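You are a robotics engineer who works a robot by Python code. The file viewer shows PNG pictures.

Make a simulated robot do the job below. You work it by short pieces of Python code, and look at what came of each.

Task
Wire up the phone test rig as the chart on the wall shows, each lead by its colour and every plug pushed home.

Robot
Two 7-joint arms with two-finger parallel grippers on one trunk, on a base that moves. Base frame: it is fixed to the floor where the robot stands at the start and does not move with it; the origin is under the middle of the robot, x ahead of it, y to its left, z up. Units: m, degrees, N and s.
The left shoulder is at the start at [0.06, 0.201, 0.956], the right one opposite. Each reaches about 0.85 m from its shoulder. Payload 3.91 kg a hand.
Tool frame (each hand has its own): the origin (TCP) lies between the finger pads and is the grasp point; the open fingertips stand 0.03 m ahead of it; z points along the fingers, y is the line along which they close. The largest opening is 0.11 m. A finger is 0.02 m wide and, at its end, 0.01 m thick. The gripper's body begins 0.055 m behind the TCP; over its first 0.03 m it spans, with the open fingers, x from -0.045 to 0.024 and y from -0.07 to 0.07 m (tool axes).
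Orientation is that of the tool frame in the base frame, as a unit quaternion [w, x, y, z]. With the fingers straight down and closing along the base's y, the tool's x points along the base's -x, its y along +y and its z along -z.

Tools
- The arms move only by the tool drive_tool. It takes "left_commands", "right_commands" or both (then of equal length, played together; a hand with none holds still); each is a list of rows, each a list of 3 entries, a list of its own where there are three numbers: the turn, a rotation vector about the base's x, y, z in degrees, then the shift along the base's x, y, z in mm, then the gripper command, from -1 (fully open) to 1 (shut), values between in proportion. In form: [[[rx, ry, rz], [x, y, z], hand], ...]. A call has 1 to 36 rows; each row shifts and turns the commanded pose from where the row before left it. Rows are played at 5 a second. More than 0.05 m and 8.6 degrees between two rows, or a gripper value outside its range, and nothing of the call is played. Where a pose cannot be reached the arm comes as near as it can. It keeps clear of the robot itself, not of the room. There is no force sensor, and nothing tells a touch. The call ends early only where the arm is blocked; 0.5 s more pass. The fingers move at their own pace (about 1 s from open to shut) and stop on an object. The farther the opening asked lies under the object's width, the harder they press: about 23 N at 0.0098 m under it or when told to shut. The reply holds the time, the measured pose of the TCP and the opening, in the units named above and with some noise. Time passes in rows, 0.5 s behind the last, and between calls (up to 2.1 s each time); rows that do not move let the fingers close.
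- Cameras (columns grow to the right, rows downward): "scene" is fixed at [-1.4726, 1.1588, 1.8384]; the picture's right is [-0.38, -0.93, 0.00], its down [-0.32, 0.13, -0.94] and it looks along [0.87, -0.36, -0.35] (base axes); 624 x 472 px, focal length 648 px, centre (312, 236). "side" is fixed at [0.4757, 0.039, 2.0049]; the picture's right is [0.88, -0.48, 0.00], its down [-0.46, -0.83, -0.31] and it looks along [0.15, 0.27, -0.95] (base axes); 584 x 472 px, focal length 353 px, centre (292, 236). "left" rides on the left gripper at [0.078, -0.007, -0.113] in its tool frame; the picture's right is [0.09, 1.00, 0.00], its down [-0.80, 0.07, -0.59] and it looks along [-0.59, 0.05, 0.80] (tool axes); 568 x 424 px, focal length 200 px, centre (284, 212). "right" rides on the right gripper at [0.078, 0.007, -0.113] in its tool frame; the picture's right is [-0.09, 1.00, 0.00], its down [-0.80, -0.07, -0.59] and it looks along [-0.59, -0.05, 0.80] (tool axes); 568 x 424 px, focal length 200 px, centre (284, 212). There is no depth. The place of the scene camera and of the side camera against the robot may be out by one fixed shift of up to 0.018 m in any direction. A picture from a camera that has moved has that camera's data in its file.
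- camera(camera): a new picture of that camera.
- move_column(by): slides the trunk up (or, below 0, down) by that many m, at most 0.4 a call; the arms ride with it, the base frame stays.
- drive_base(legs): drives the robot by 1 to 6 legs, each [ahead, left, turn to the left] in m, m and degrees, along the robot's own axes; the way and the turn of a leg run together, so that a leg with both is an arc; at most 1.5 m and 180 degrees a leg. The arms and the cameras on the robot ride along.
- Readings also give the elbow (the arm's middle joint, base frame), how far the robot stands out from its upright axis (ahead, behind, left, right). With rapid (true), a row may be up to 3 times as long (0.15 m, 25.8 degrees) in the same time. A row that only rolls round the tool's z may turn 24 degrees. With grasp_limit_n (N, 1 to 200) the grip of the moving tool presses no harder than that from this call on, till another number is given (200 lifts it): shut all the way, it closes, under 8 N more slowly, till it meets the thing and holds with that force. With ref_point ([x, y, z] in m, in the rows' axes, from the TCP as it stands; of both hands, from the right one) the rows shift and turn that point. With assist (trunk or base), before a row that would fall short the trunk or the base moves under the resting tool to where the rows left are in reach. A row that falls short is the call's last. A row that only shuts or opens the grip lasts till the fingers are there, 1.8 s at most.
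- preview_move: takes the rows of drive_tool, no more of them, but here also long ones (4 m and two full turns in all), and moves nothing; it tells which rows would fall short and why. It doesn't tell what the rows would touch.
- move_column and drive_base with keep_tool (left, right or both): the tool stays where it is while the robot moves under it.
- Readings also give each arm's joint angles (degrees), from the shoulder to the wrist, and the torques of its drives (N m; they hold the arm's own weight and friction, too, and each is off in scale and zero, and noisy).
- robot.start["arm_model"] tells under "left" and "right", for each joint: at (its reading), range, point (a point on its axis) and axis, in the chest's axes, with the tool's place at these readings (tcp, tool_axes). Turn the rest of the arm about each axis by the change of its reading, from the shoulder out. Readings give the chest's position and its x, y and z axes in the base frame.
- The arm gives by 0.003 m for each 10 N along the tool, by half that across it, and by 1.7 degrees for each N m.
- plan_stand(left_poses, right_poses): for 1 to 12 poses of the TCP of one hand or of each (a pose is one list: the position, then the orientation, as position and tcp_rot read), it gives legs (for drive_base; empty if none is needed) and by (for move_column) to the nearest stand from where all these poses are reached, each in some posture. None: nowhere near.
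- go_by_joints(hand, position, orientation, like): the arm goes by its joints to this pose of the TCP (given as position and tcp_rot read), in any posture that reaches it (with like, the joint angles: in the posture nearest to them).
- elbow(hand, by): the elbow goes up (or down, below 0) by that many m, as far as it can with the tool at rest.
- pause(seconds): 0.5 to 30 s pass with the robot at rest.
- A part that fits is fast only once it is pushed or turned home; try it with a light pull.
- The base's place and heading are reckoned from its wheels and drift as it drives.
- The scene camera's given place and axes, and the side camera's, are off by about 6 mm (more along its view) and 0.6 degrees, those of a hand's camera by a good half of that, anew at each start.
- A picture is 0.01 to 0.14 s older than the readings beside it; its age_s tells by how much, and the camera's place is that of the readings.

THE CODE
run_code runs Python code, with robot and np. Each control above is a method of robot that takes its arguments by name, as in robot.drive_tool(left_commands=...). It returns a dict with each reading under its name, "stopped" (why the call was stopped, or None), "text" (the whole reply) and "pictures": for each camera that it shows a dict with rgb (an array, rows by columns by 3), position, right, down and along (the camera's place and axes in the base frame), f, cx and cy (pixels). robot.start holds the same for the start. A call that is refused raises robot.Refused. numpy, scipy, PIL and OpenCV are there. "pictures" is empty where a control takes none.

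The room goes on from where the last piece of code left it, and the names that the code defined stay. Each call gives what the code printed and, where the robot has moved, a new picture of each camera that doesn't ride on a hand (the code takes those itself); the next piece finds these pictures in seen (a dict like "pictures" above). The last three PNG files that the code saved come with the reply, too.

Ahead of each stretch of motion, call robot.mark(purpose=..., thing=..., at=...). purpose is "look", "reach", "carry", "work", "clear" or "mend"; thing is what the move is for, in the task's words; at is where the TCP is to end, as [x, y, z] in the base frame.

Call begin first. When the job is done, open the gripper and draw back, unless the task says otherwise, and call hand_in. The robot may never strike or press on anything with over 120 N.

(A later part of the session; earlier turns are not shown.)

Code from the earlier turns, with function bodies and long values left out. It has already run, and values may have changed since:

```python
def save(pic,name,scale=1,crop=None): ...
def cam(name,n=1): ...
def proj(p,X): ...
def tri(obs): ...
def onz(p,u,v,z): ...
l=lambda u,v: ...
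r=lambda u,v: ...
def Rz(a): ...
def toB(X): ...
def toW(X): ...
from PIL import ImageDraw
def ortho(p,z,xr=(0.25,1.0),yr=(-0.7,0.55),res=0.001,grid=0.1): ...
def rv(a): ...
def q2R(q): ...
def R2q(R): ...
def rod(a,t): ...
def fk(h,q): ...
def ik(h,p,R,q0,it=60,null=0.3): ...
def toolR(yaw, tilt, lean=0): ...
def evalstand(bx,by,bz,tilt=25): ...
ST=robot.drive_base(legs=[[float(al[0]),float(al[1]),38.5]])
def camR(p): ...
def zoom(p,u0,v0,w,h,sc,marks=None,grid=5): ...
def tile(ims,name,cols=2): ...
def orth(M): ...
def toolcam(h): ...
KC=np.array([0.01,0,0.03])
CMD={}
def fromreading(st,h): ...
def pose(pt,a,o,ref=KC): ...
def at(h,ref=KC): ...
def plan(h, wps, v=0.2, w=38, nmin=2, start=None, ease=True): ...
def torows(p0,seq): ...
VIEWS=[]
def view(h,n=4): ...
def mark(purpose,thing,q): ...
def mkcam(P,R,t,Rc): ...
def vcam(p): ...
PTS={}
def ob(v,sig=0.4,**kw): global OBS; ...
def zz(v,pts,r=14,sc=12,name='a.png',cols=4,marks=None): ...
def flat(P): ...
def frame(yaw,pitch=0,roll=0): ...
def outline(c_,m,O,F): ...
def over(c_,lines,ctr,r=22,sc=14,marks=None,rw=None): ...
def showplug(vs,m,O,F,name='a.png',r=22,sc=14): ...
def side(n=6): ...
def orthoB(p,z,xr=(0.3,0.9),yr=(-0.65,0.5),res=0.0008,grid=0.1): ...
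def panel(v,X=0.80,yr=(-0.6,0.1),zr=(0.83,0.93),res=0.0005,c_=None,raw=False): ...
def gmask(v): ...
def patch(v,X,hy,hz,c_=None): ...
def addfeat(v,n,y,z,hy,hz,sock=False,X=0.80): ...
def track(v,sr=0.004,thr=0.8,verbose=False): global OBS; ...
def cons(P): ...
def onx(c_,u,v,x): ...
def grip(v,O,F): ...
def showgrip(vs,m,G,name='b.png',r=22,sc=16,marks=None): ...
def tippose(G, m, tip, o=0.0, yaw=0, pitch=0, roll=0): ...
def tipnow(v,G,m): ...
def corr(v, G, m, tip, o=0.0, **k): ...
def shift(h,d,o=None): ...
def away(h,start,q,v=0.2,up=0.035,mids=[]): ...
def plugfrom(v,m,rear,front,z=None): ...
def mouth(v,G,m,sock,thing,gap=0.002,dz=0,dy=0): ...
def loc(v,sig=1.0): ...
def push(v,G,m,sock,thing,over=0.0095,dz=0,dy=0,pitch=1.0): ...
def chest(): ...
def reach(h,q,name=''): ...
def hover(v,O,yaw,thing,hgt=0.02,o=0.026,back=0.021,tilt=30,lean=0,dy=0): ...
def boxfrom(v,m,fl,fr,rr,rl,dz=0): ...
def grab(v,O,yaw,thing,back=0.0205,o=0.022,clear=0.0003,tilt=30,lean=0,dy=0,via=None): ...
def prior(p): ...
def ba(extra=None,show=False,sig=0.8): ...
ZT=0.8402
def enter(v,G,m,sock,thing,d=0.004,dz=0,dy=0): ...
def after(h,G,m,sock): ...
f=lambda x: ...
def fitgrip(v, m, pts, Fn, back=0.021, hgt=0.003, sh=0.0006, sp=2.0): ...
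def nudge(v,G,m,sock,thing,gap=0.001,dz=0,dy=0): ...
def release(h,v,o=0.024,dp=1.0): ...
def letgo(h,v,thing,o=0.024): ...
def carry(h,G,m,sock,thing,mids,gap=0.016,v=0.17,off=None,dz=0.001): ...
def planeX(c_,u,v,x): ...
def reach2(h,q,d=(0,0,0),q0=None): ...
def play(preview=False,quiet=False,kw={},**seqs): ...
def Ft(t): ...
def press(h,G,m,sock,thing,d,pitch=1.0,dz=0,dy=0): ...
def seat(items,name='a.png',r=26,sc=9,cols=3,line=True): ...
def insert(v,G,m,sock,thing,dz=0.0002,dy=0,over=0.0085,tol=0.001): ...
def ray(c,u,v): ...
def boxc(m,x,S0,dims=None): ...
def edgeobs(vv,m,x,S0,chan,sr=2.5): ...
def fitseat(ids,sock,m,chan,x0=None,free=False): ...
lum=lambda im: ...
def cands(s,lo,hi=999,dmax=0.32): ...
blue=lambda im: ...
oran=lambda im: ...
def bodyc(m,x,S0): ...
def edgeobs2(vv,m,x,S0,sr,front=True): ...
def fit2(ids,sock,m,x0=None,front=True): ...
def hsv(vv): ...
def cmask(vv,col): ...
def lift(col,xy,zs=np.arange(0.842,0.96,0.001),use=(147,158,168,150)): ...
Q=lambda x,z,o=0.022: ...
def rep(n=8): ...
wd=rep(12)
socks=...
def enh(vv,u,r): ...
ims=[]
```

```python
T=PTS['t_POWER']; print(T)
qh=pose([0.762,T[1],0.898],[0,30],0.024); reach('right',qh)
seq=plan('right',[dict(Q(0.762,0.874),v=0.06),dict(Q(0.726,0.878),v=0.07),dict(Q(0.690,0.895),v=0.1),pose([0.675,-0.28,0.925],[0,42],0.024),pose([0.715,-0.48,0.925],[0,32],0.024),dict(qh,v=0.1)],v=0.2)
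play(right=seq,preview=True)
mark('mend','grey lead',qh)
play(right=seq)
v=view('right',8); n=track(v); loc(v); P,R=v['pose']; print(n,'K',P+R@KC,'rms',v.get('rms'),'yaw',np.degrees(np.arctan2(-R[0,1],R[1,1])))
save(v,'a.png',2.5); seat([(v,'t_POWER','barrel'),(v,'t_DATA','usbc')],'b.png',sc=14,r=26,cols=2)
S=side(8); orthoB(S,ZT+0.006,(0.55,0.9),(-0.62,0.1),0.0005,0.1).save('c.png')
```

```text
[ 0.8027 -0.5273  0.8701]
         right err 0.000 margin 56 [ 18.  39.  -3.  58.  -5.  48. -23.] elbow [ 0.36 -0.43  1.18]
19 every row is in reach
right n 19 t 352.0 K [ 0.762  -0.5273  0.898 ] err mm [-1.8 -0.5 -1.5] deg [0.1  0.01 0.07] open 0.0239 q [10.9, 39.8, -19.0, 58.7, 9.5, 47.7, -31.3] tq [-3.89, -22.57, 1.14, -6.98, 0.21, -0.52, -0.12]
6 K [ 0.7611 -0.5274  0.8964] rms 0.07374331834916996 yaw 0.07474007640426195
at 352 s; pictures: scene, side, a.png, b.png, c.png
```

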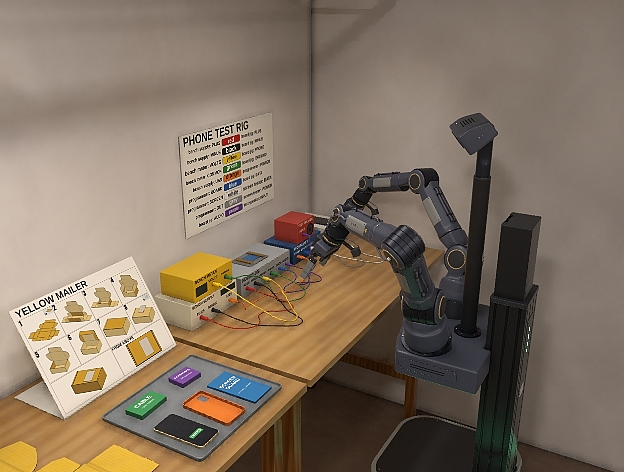

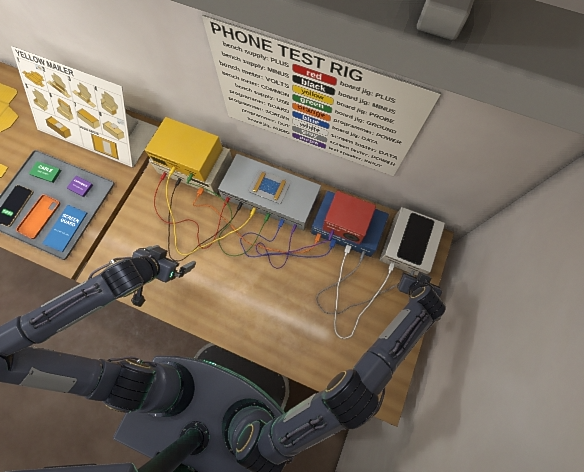

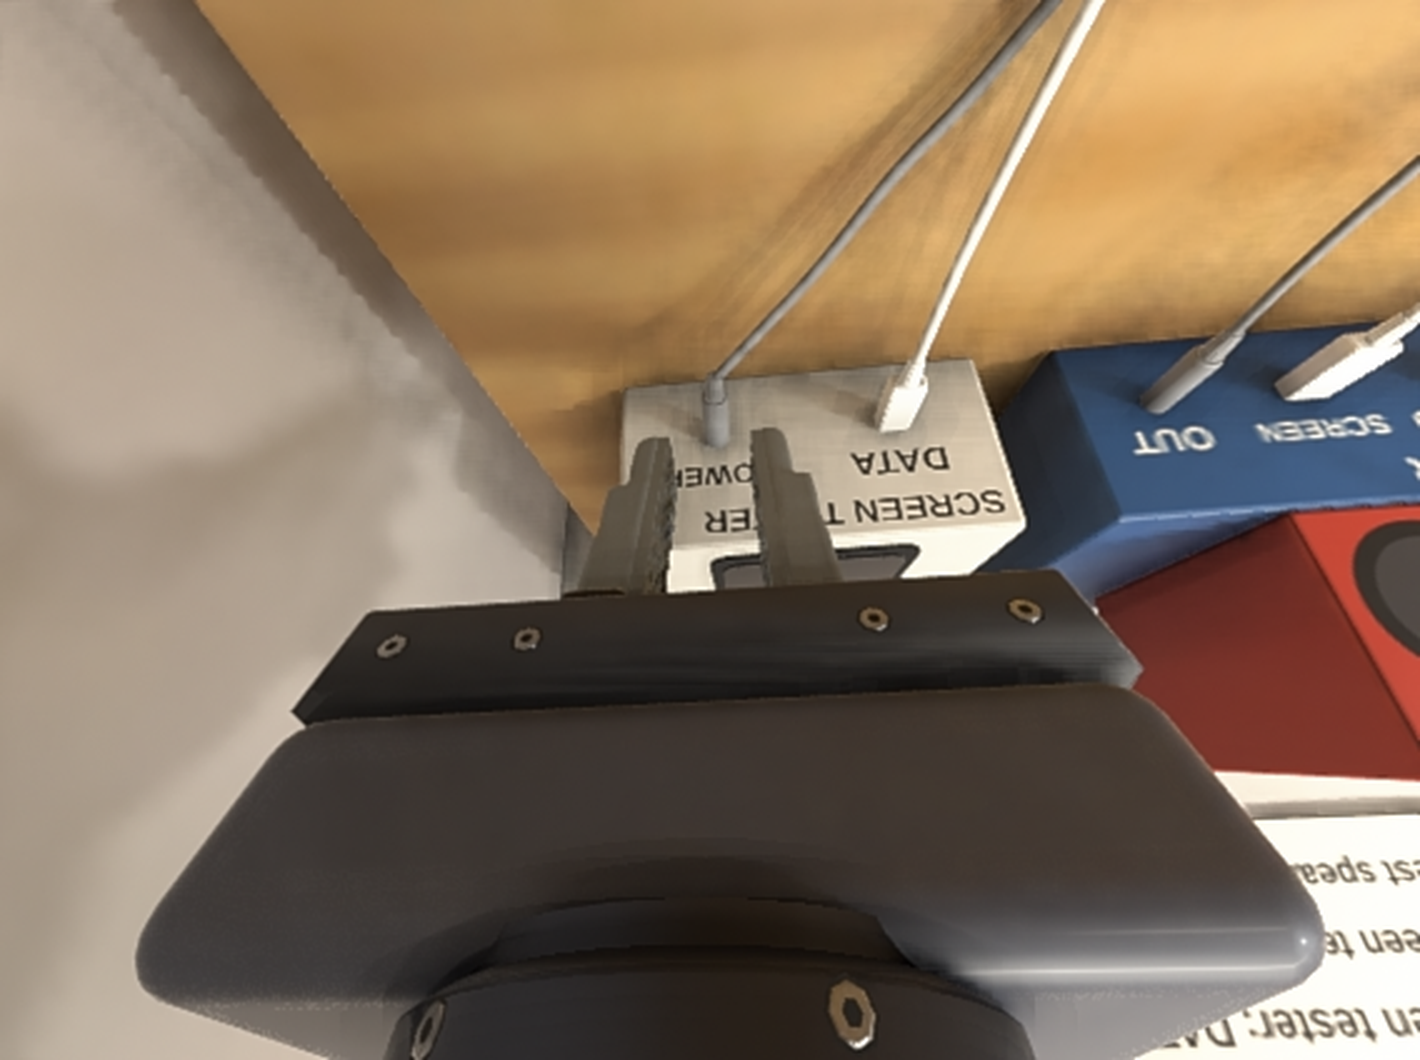

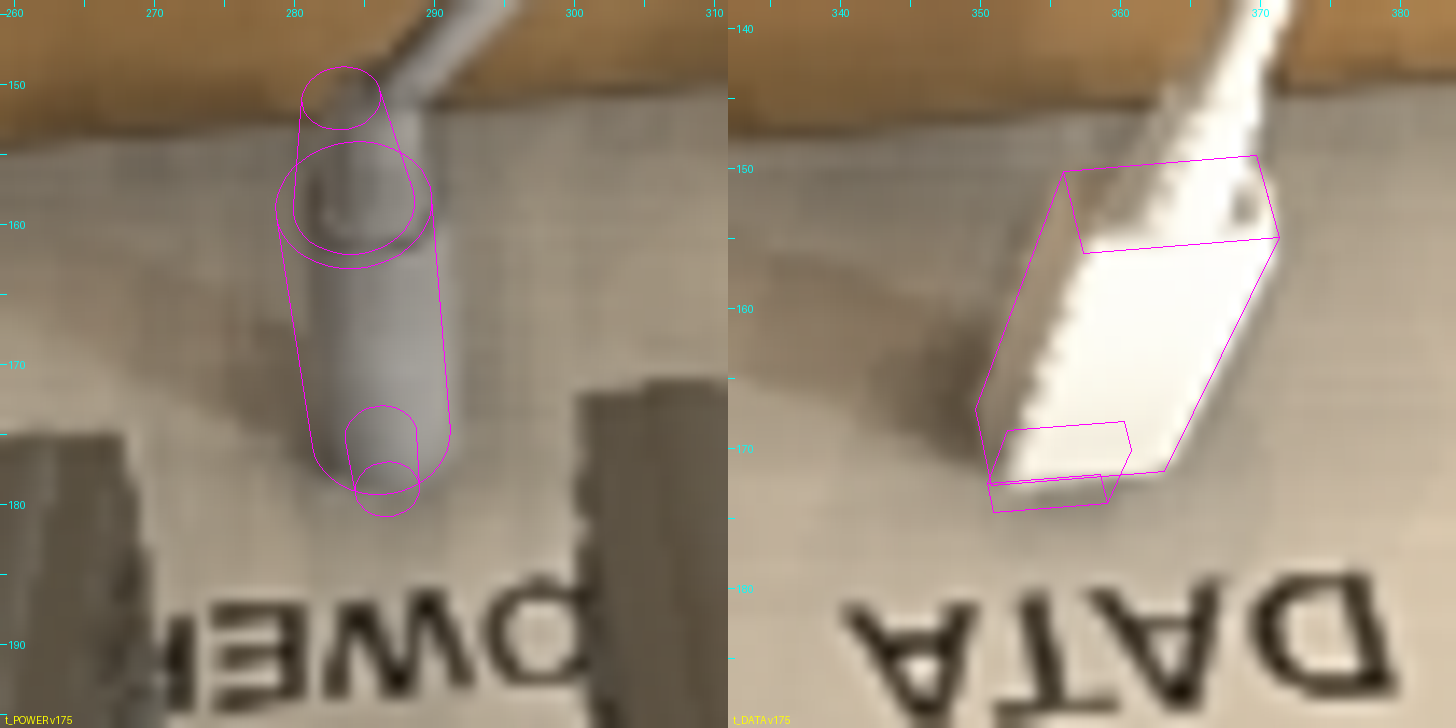

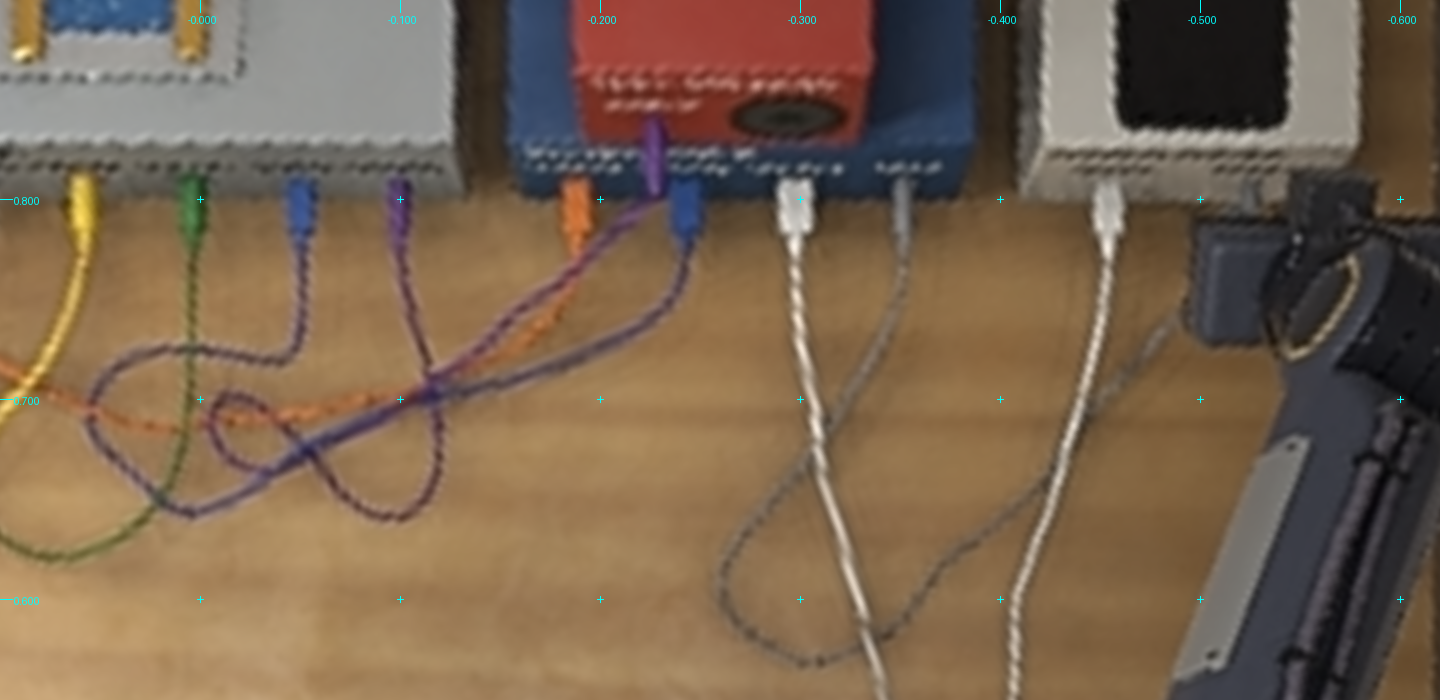

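```python
off=(P+R@KC)-at('right'); print(off)
Q2=lambda x,z,o=0.024:pose(np.array([x,T[1],z])-off*[1,0.5,1],[0,30],o)
qg=Q2(0.779,0.8645)
mark('mend','grey lead',qg)
play(right=plan('right',[Q2(0.774,0.876),dict(qg,v=0.05)],v=0.08)+[dict(qg,o=0.0)])
wa=rep()
seat([(wa,'t_POWER','barrel')],'b.png',sc=14,r=24,cols=1)
```

```text
[-0.0009 -0.0001 -0.0016]
right n 5 t 353.8 K [ 0.7799 -0.5273  0.8661] err mm [-1.3  0.1 -1.3] deg [ 0.12  0.   -0.03] open 0.009 q [12.4, 44.8, -18.0, 55.5, 10.2, 45.9, -31.4] tq [-4.66, -24.65, 1.02, -7.08, 0.19, -0.44, -0.07]
4 K [ 0.7793 -0.5269  0.8645] rms 0.03 yaw 0.01 tilt 30.02
at 354 s; pictures: scene, side, b.png
```

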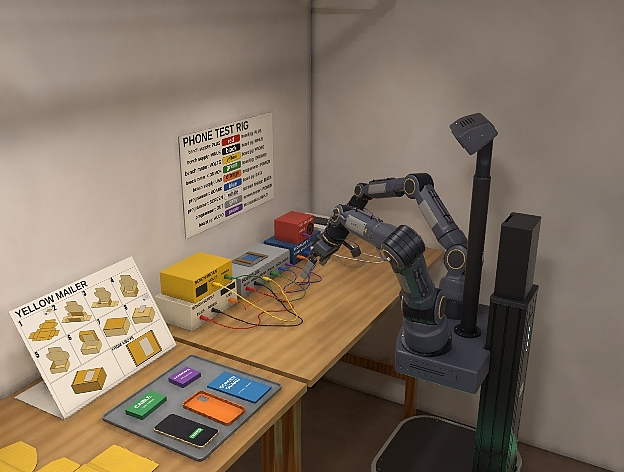

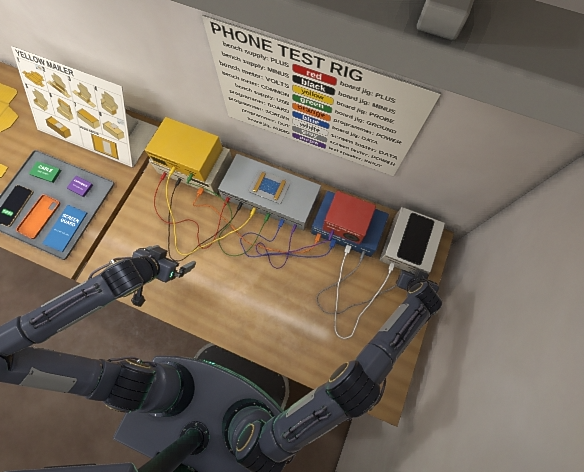

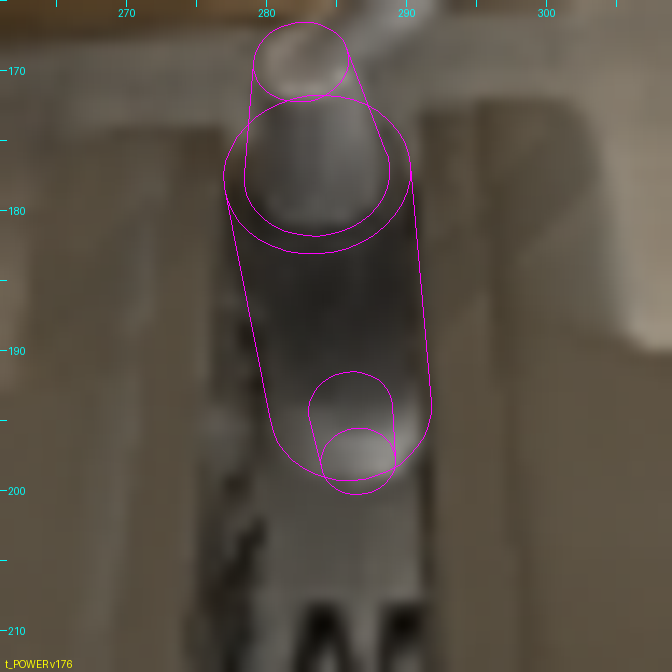

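```python
K=at('right'); a=CMD['right']['a']; K0=K.copy()
seq=[pose(K+[0.0035*k,0,0],a+[0,0.37*k,0],0) for k in (1,2,3)]
mark('mend','grey lead',seq[-1])
play(right=seq)
wb=rep()
seat([(wa,'t_POWER','barrel'),(wb,'t_POWER','barrel')],'b.png',sc=14,r=24,cols=2)
```

```text
right n 3 t 354.7 K [ 0.7904 -0.5273  0.8661] err mm [-10.8  -0.   -1. ] deg [ 0.1   1.27 -0.19] open 0.0089 q [12.3, 45.4, -18.2, 54.5, 10.0, 46.5, -31.0] tq [-7.76, -25.12, 3.06, -11.15, 0.96, -3.25, 0.07]
4 K [ 0.7794 -0.5271  0.8647] rms 0.03 yaw -0.14 tilt 29.80
at 355 s; pictures: scene, side, b.png
```

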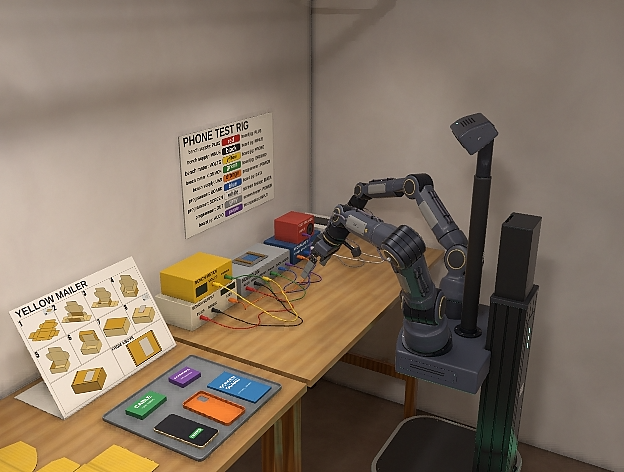

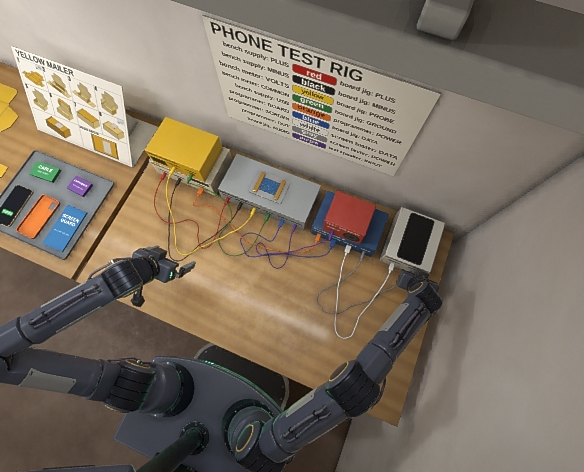

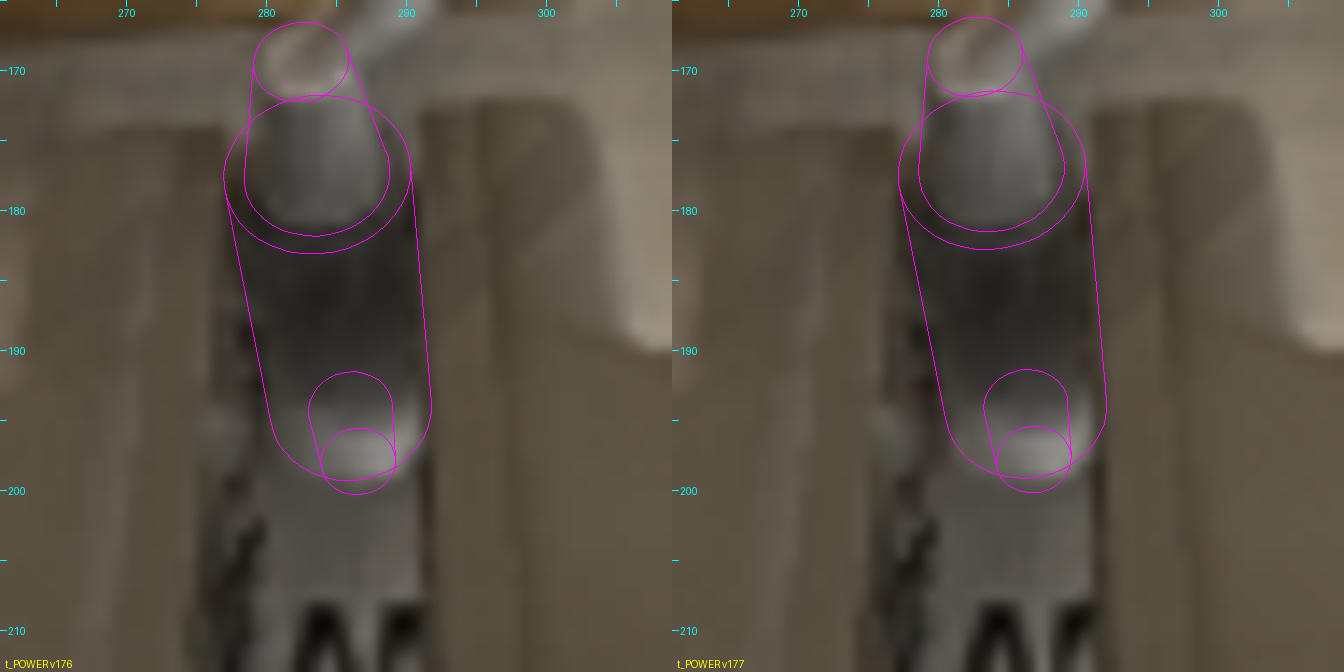

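```python
q=pose(K0+[0.0012,0,0],[0,30.1],0.0)
qe=pose([0.62,-0.40,0.95],[0,30],0.11)
mark('clear','grey lead',qe)
play(right=[q,dict(q,o=0.024)],quiet=True)
wd2=rep()
seq=away('right',CMD['right'],qe,v=0.2,up=0.04,mids=[pose([0.71,-0.49,0.94],[0,30],0.05)])
play(right=seq)
vr=view('right',16); print(track(vr)); loc(vr); save(vr,'c.png',2.5)
vl2=view('left',16); track(vl2); loc(vl2)
seat([(wd2,'t_POWER','barrel'),(VIEWS[167],'p_POWER','usbc'),(vr,'p_POWER','usbc'),(VIEWS[168],'k_INPUT','audio'),(vl2,'k_INPUT','audio'),(vl2,'p_POWER','usbc')],'b.png',sc=12,r=20,cols=3)
S=side(8); orthoB(S,ZT+0.006,(0.33,0.9),(-0.62,0.5),0.0008,0.1).save('a.png')
```

```text
4 K [ 0.7797 -0.5262  0.8651] rms 0.04 yaw -0.10 tilt 29.87
right n 8 t 357.5 K [ 0.62 -0.4   0.95] err mm [-1.4  0.8 -1.4] deg [ 0.08 -0.22 -0.16] open 0.1099 q [-18.4, 10.6, -29.1, 100.4, -12.3, 37.5, -6.4] tq [-2.18, -8.75, 2.58, -6.74, 0.11, -0.45, -0.09]
12
at 358 s; pictures: scene, side, c.png, b.png, a.png
```

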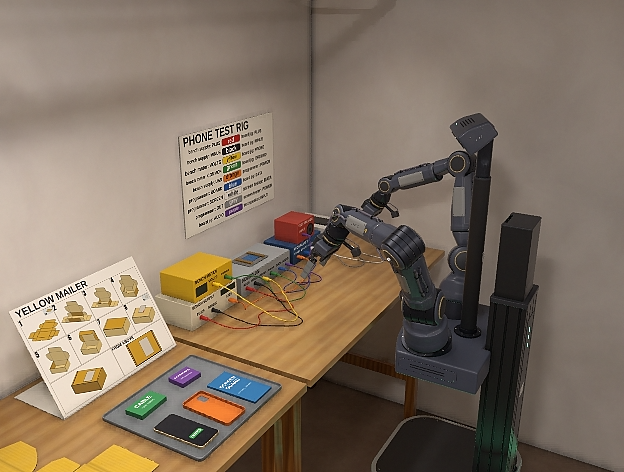

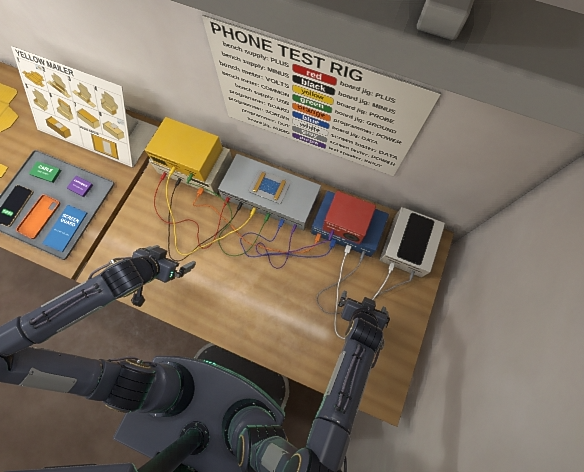

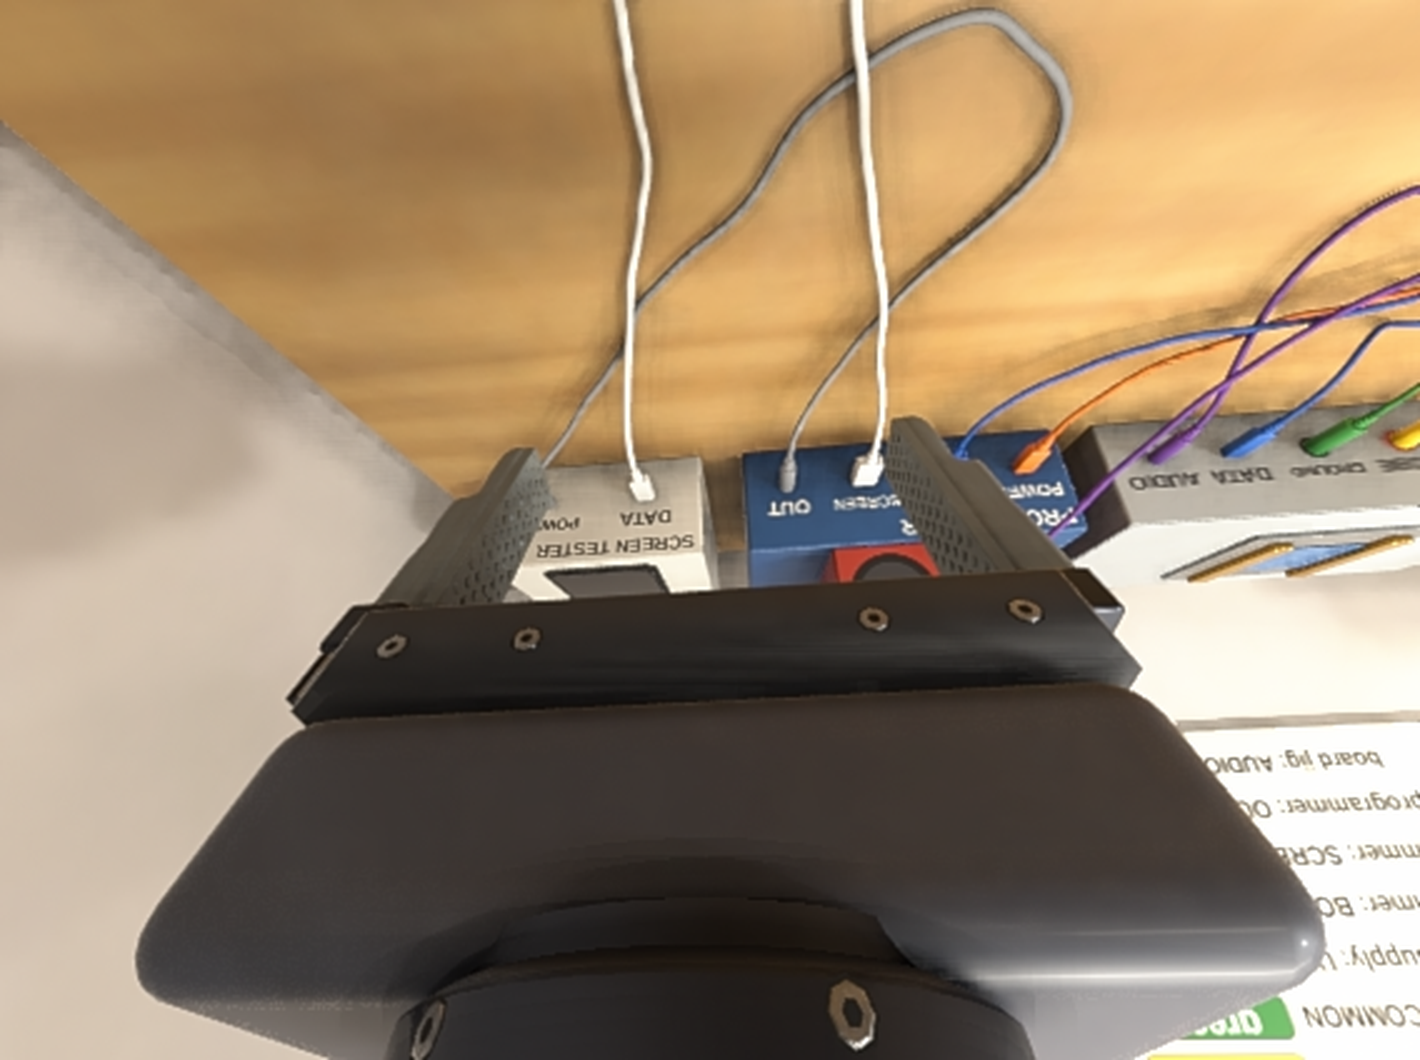

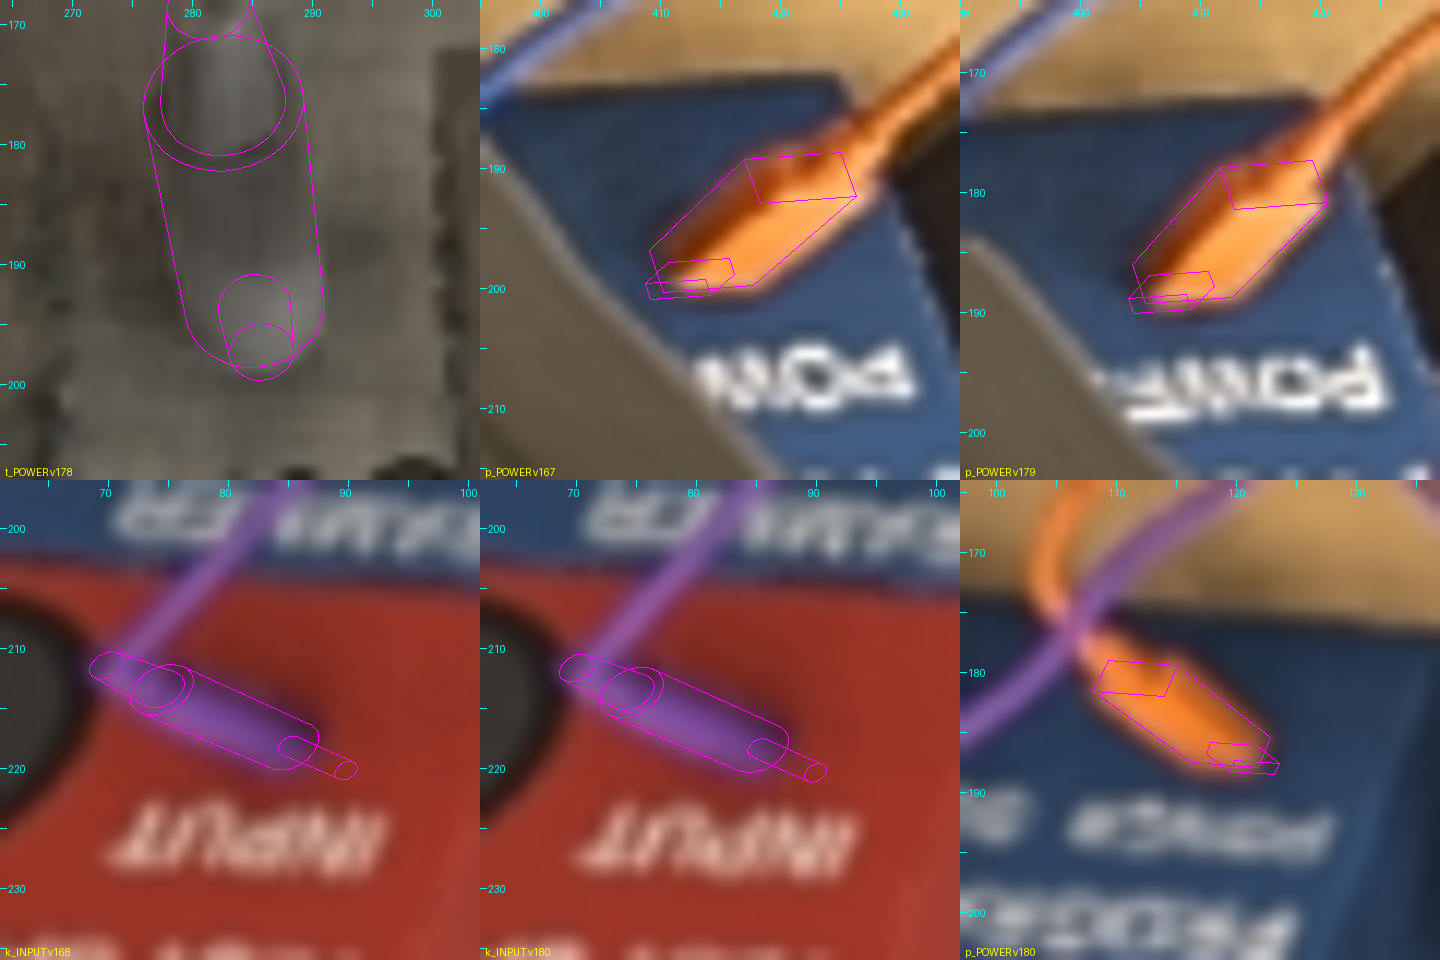

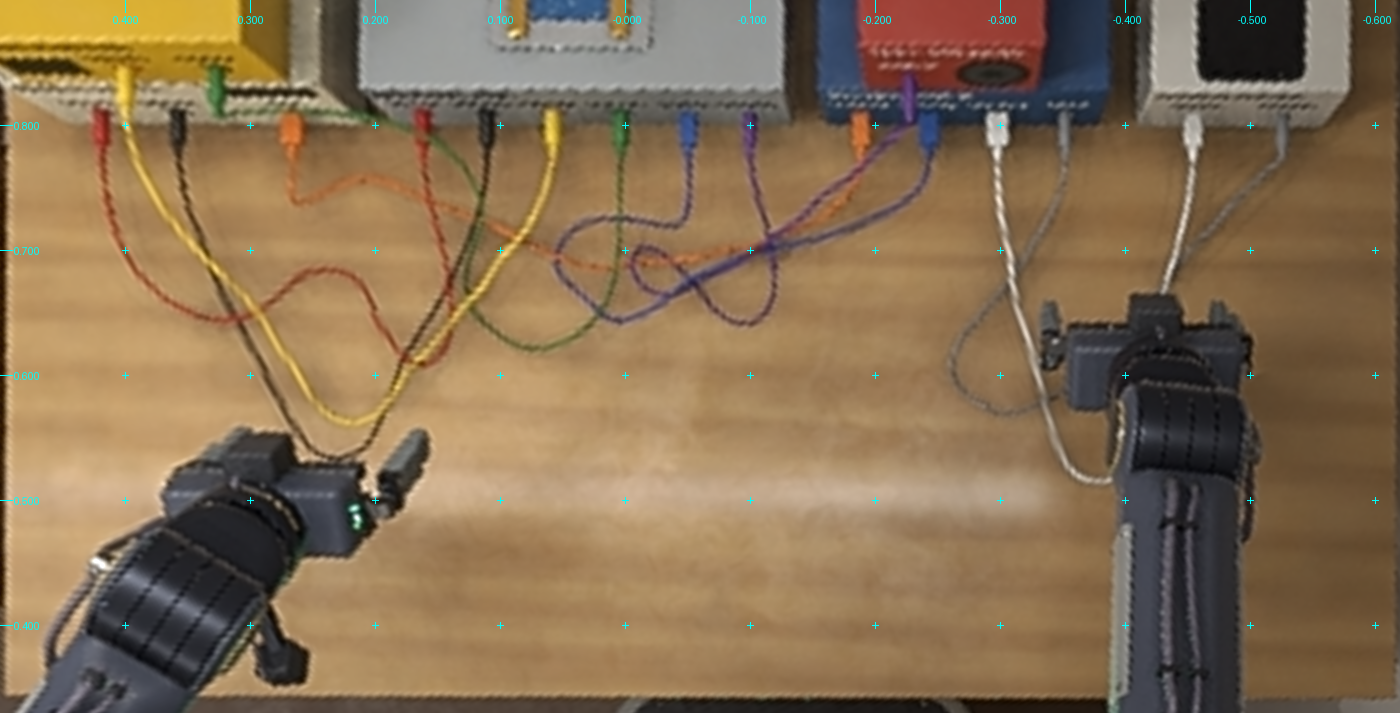

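```python
fit2([174,vr['id'],vl2['id']],'p_POWER','usbc')
fit2([170,167,168],'p_POWER','usbc',[0,0,0,-3,0,0])
seat([(vr,'t_DATA','usbc'),(vr,'p_OUT','barrel'),(vl2,'p_SCREEN','usba'),(vl2,'p_BOARD','usba'),(vr,'j_AUDIO','audio'),(vr,'j_DATA','usbc'),(vr,'j_GROUND','banana'),(vl2,'j_PROBE','banana'),(vl2,'j_PLUS','banana'),(vl2,'s_USB','usba'),(vl2,'m_COMMON','banana'),(vl2,'m_VOLTS','banana')],'a.png',sc=11,r=16,cols=4)
print({k:ST[k] for k in ST if 'opening' in k})
```

```text
p_POWER [174, 179, 180] d [-0.79  0.13  0.52] ypr [ 0.4 -1.6 -0.1] bl 0.34 n 41 med 0.14
  p_POWER [170, 167, 168] d [-1.89  0.03  0.53] ypr [-4.4 -2.  -0.7] bl 0.37 n 44 med 0.20
{'left_opening': 0.11, 'right_opening': 0.1099}
at 358 s; pictures: a.png
```

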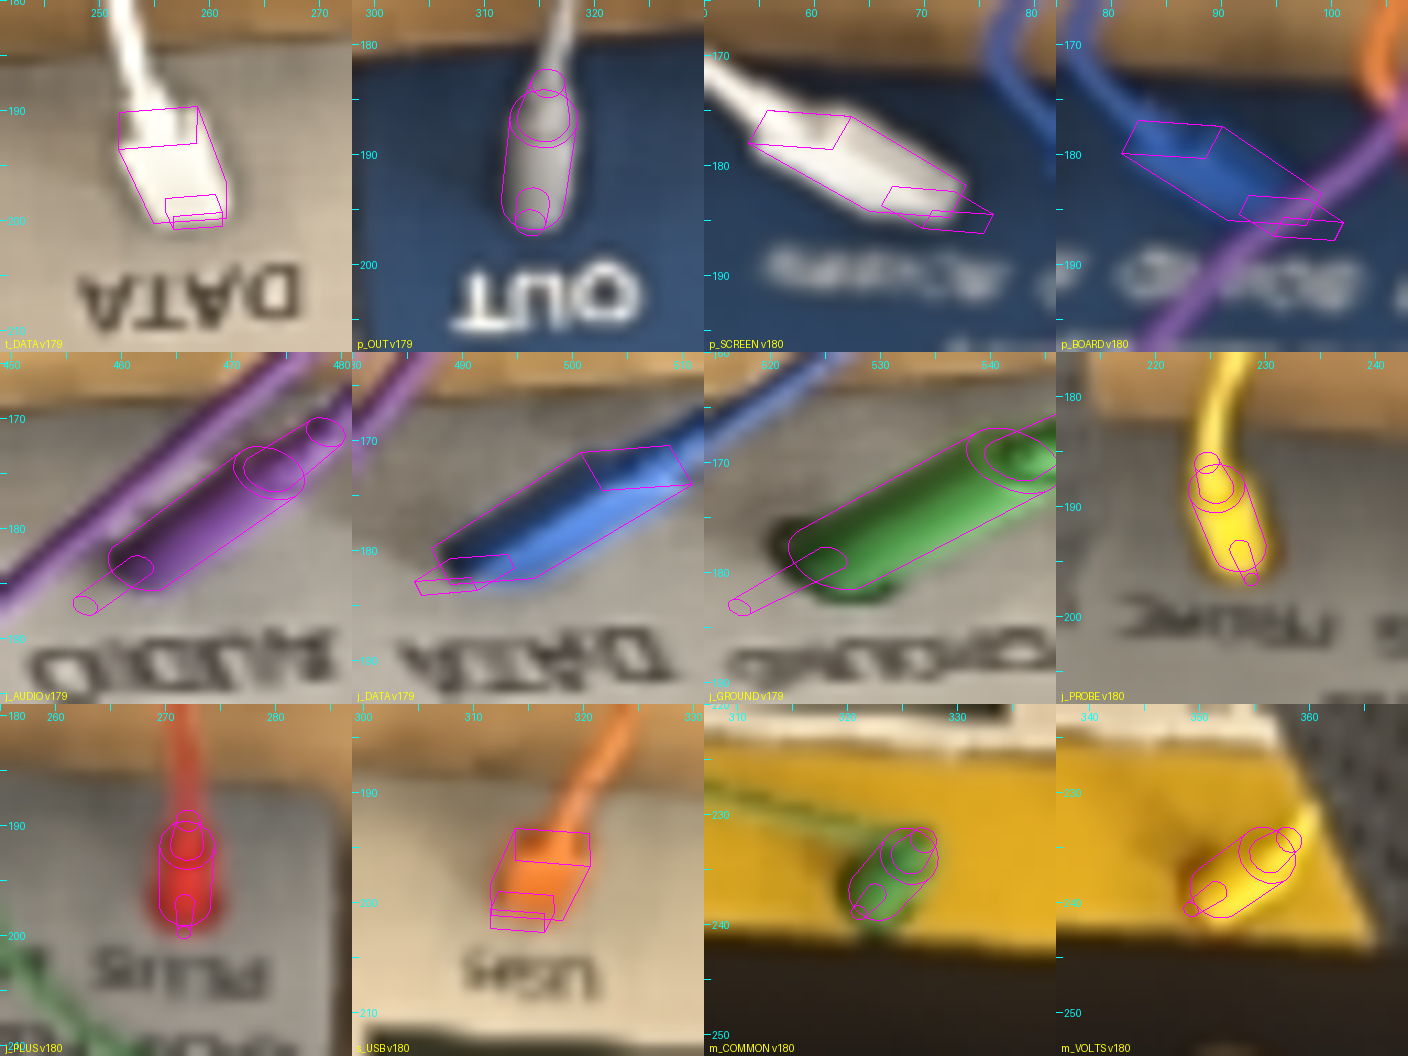

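Request:
hand_in()

```text
Handed in.
```

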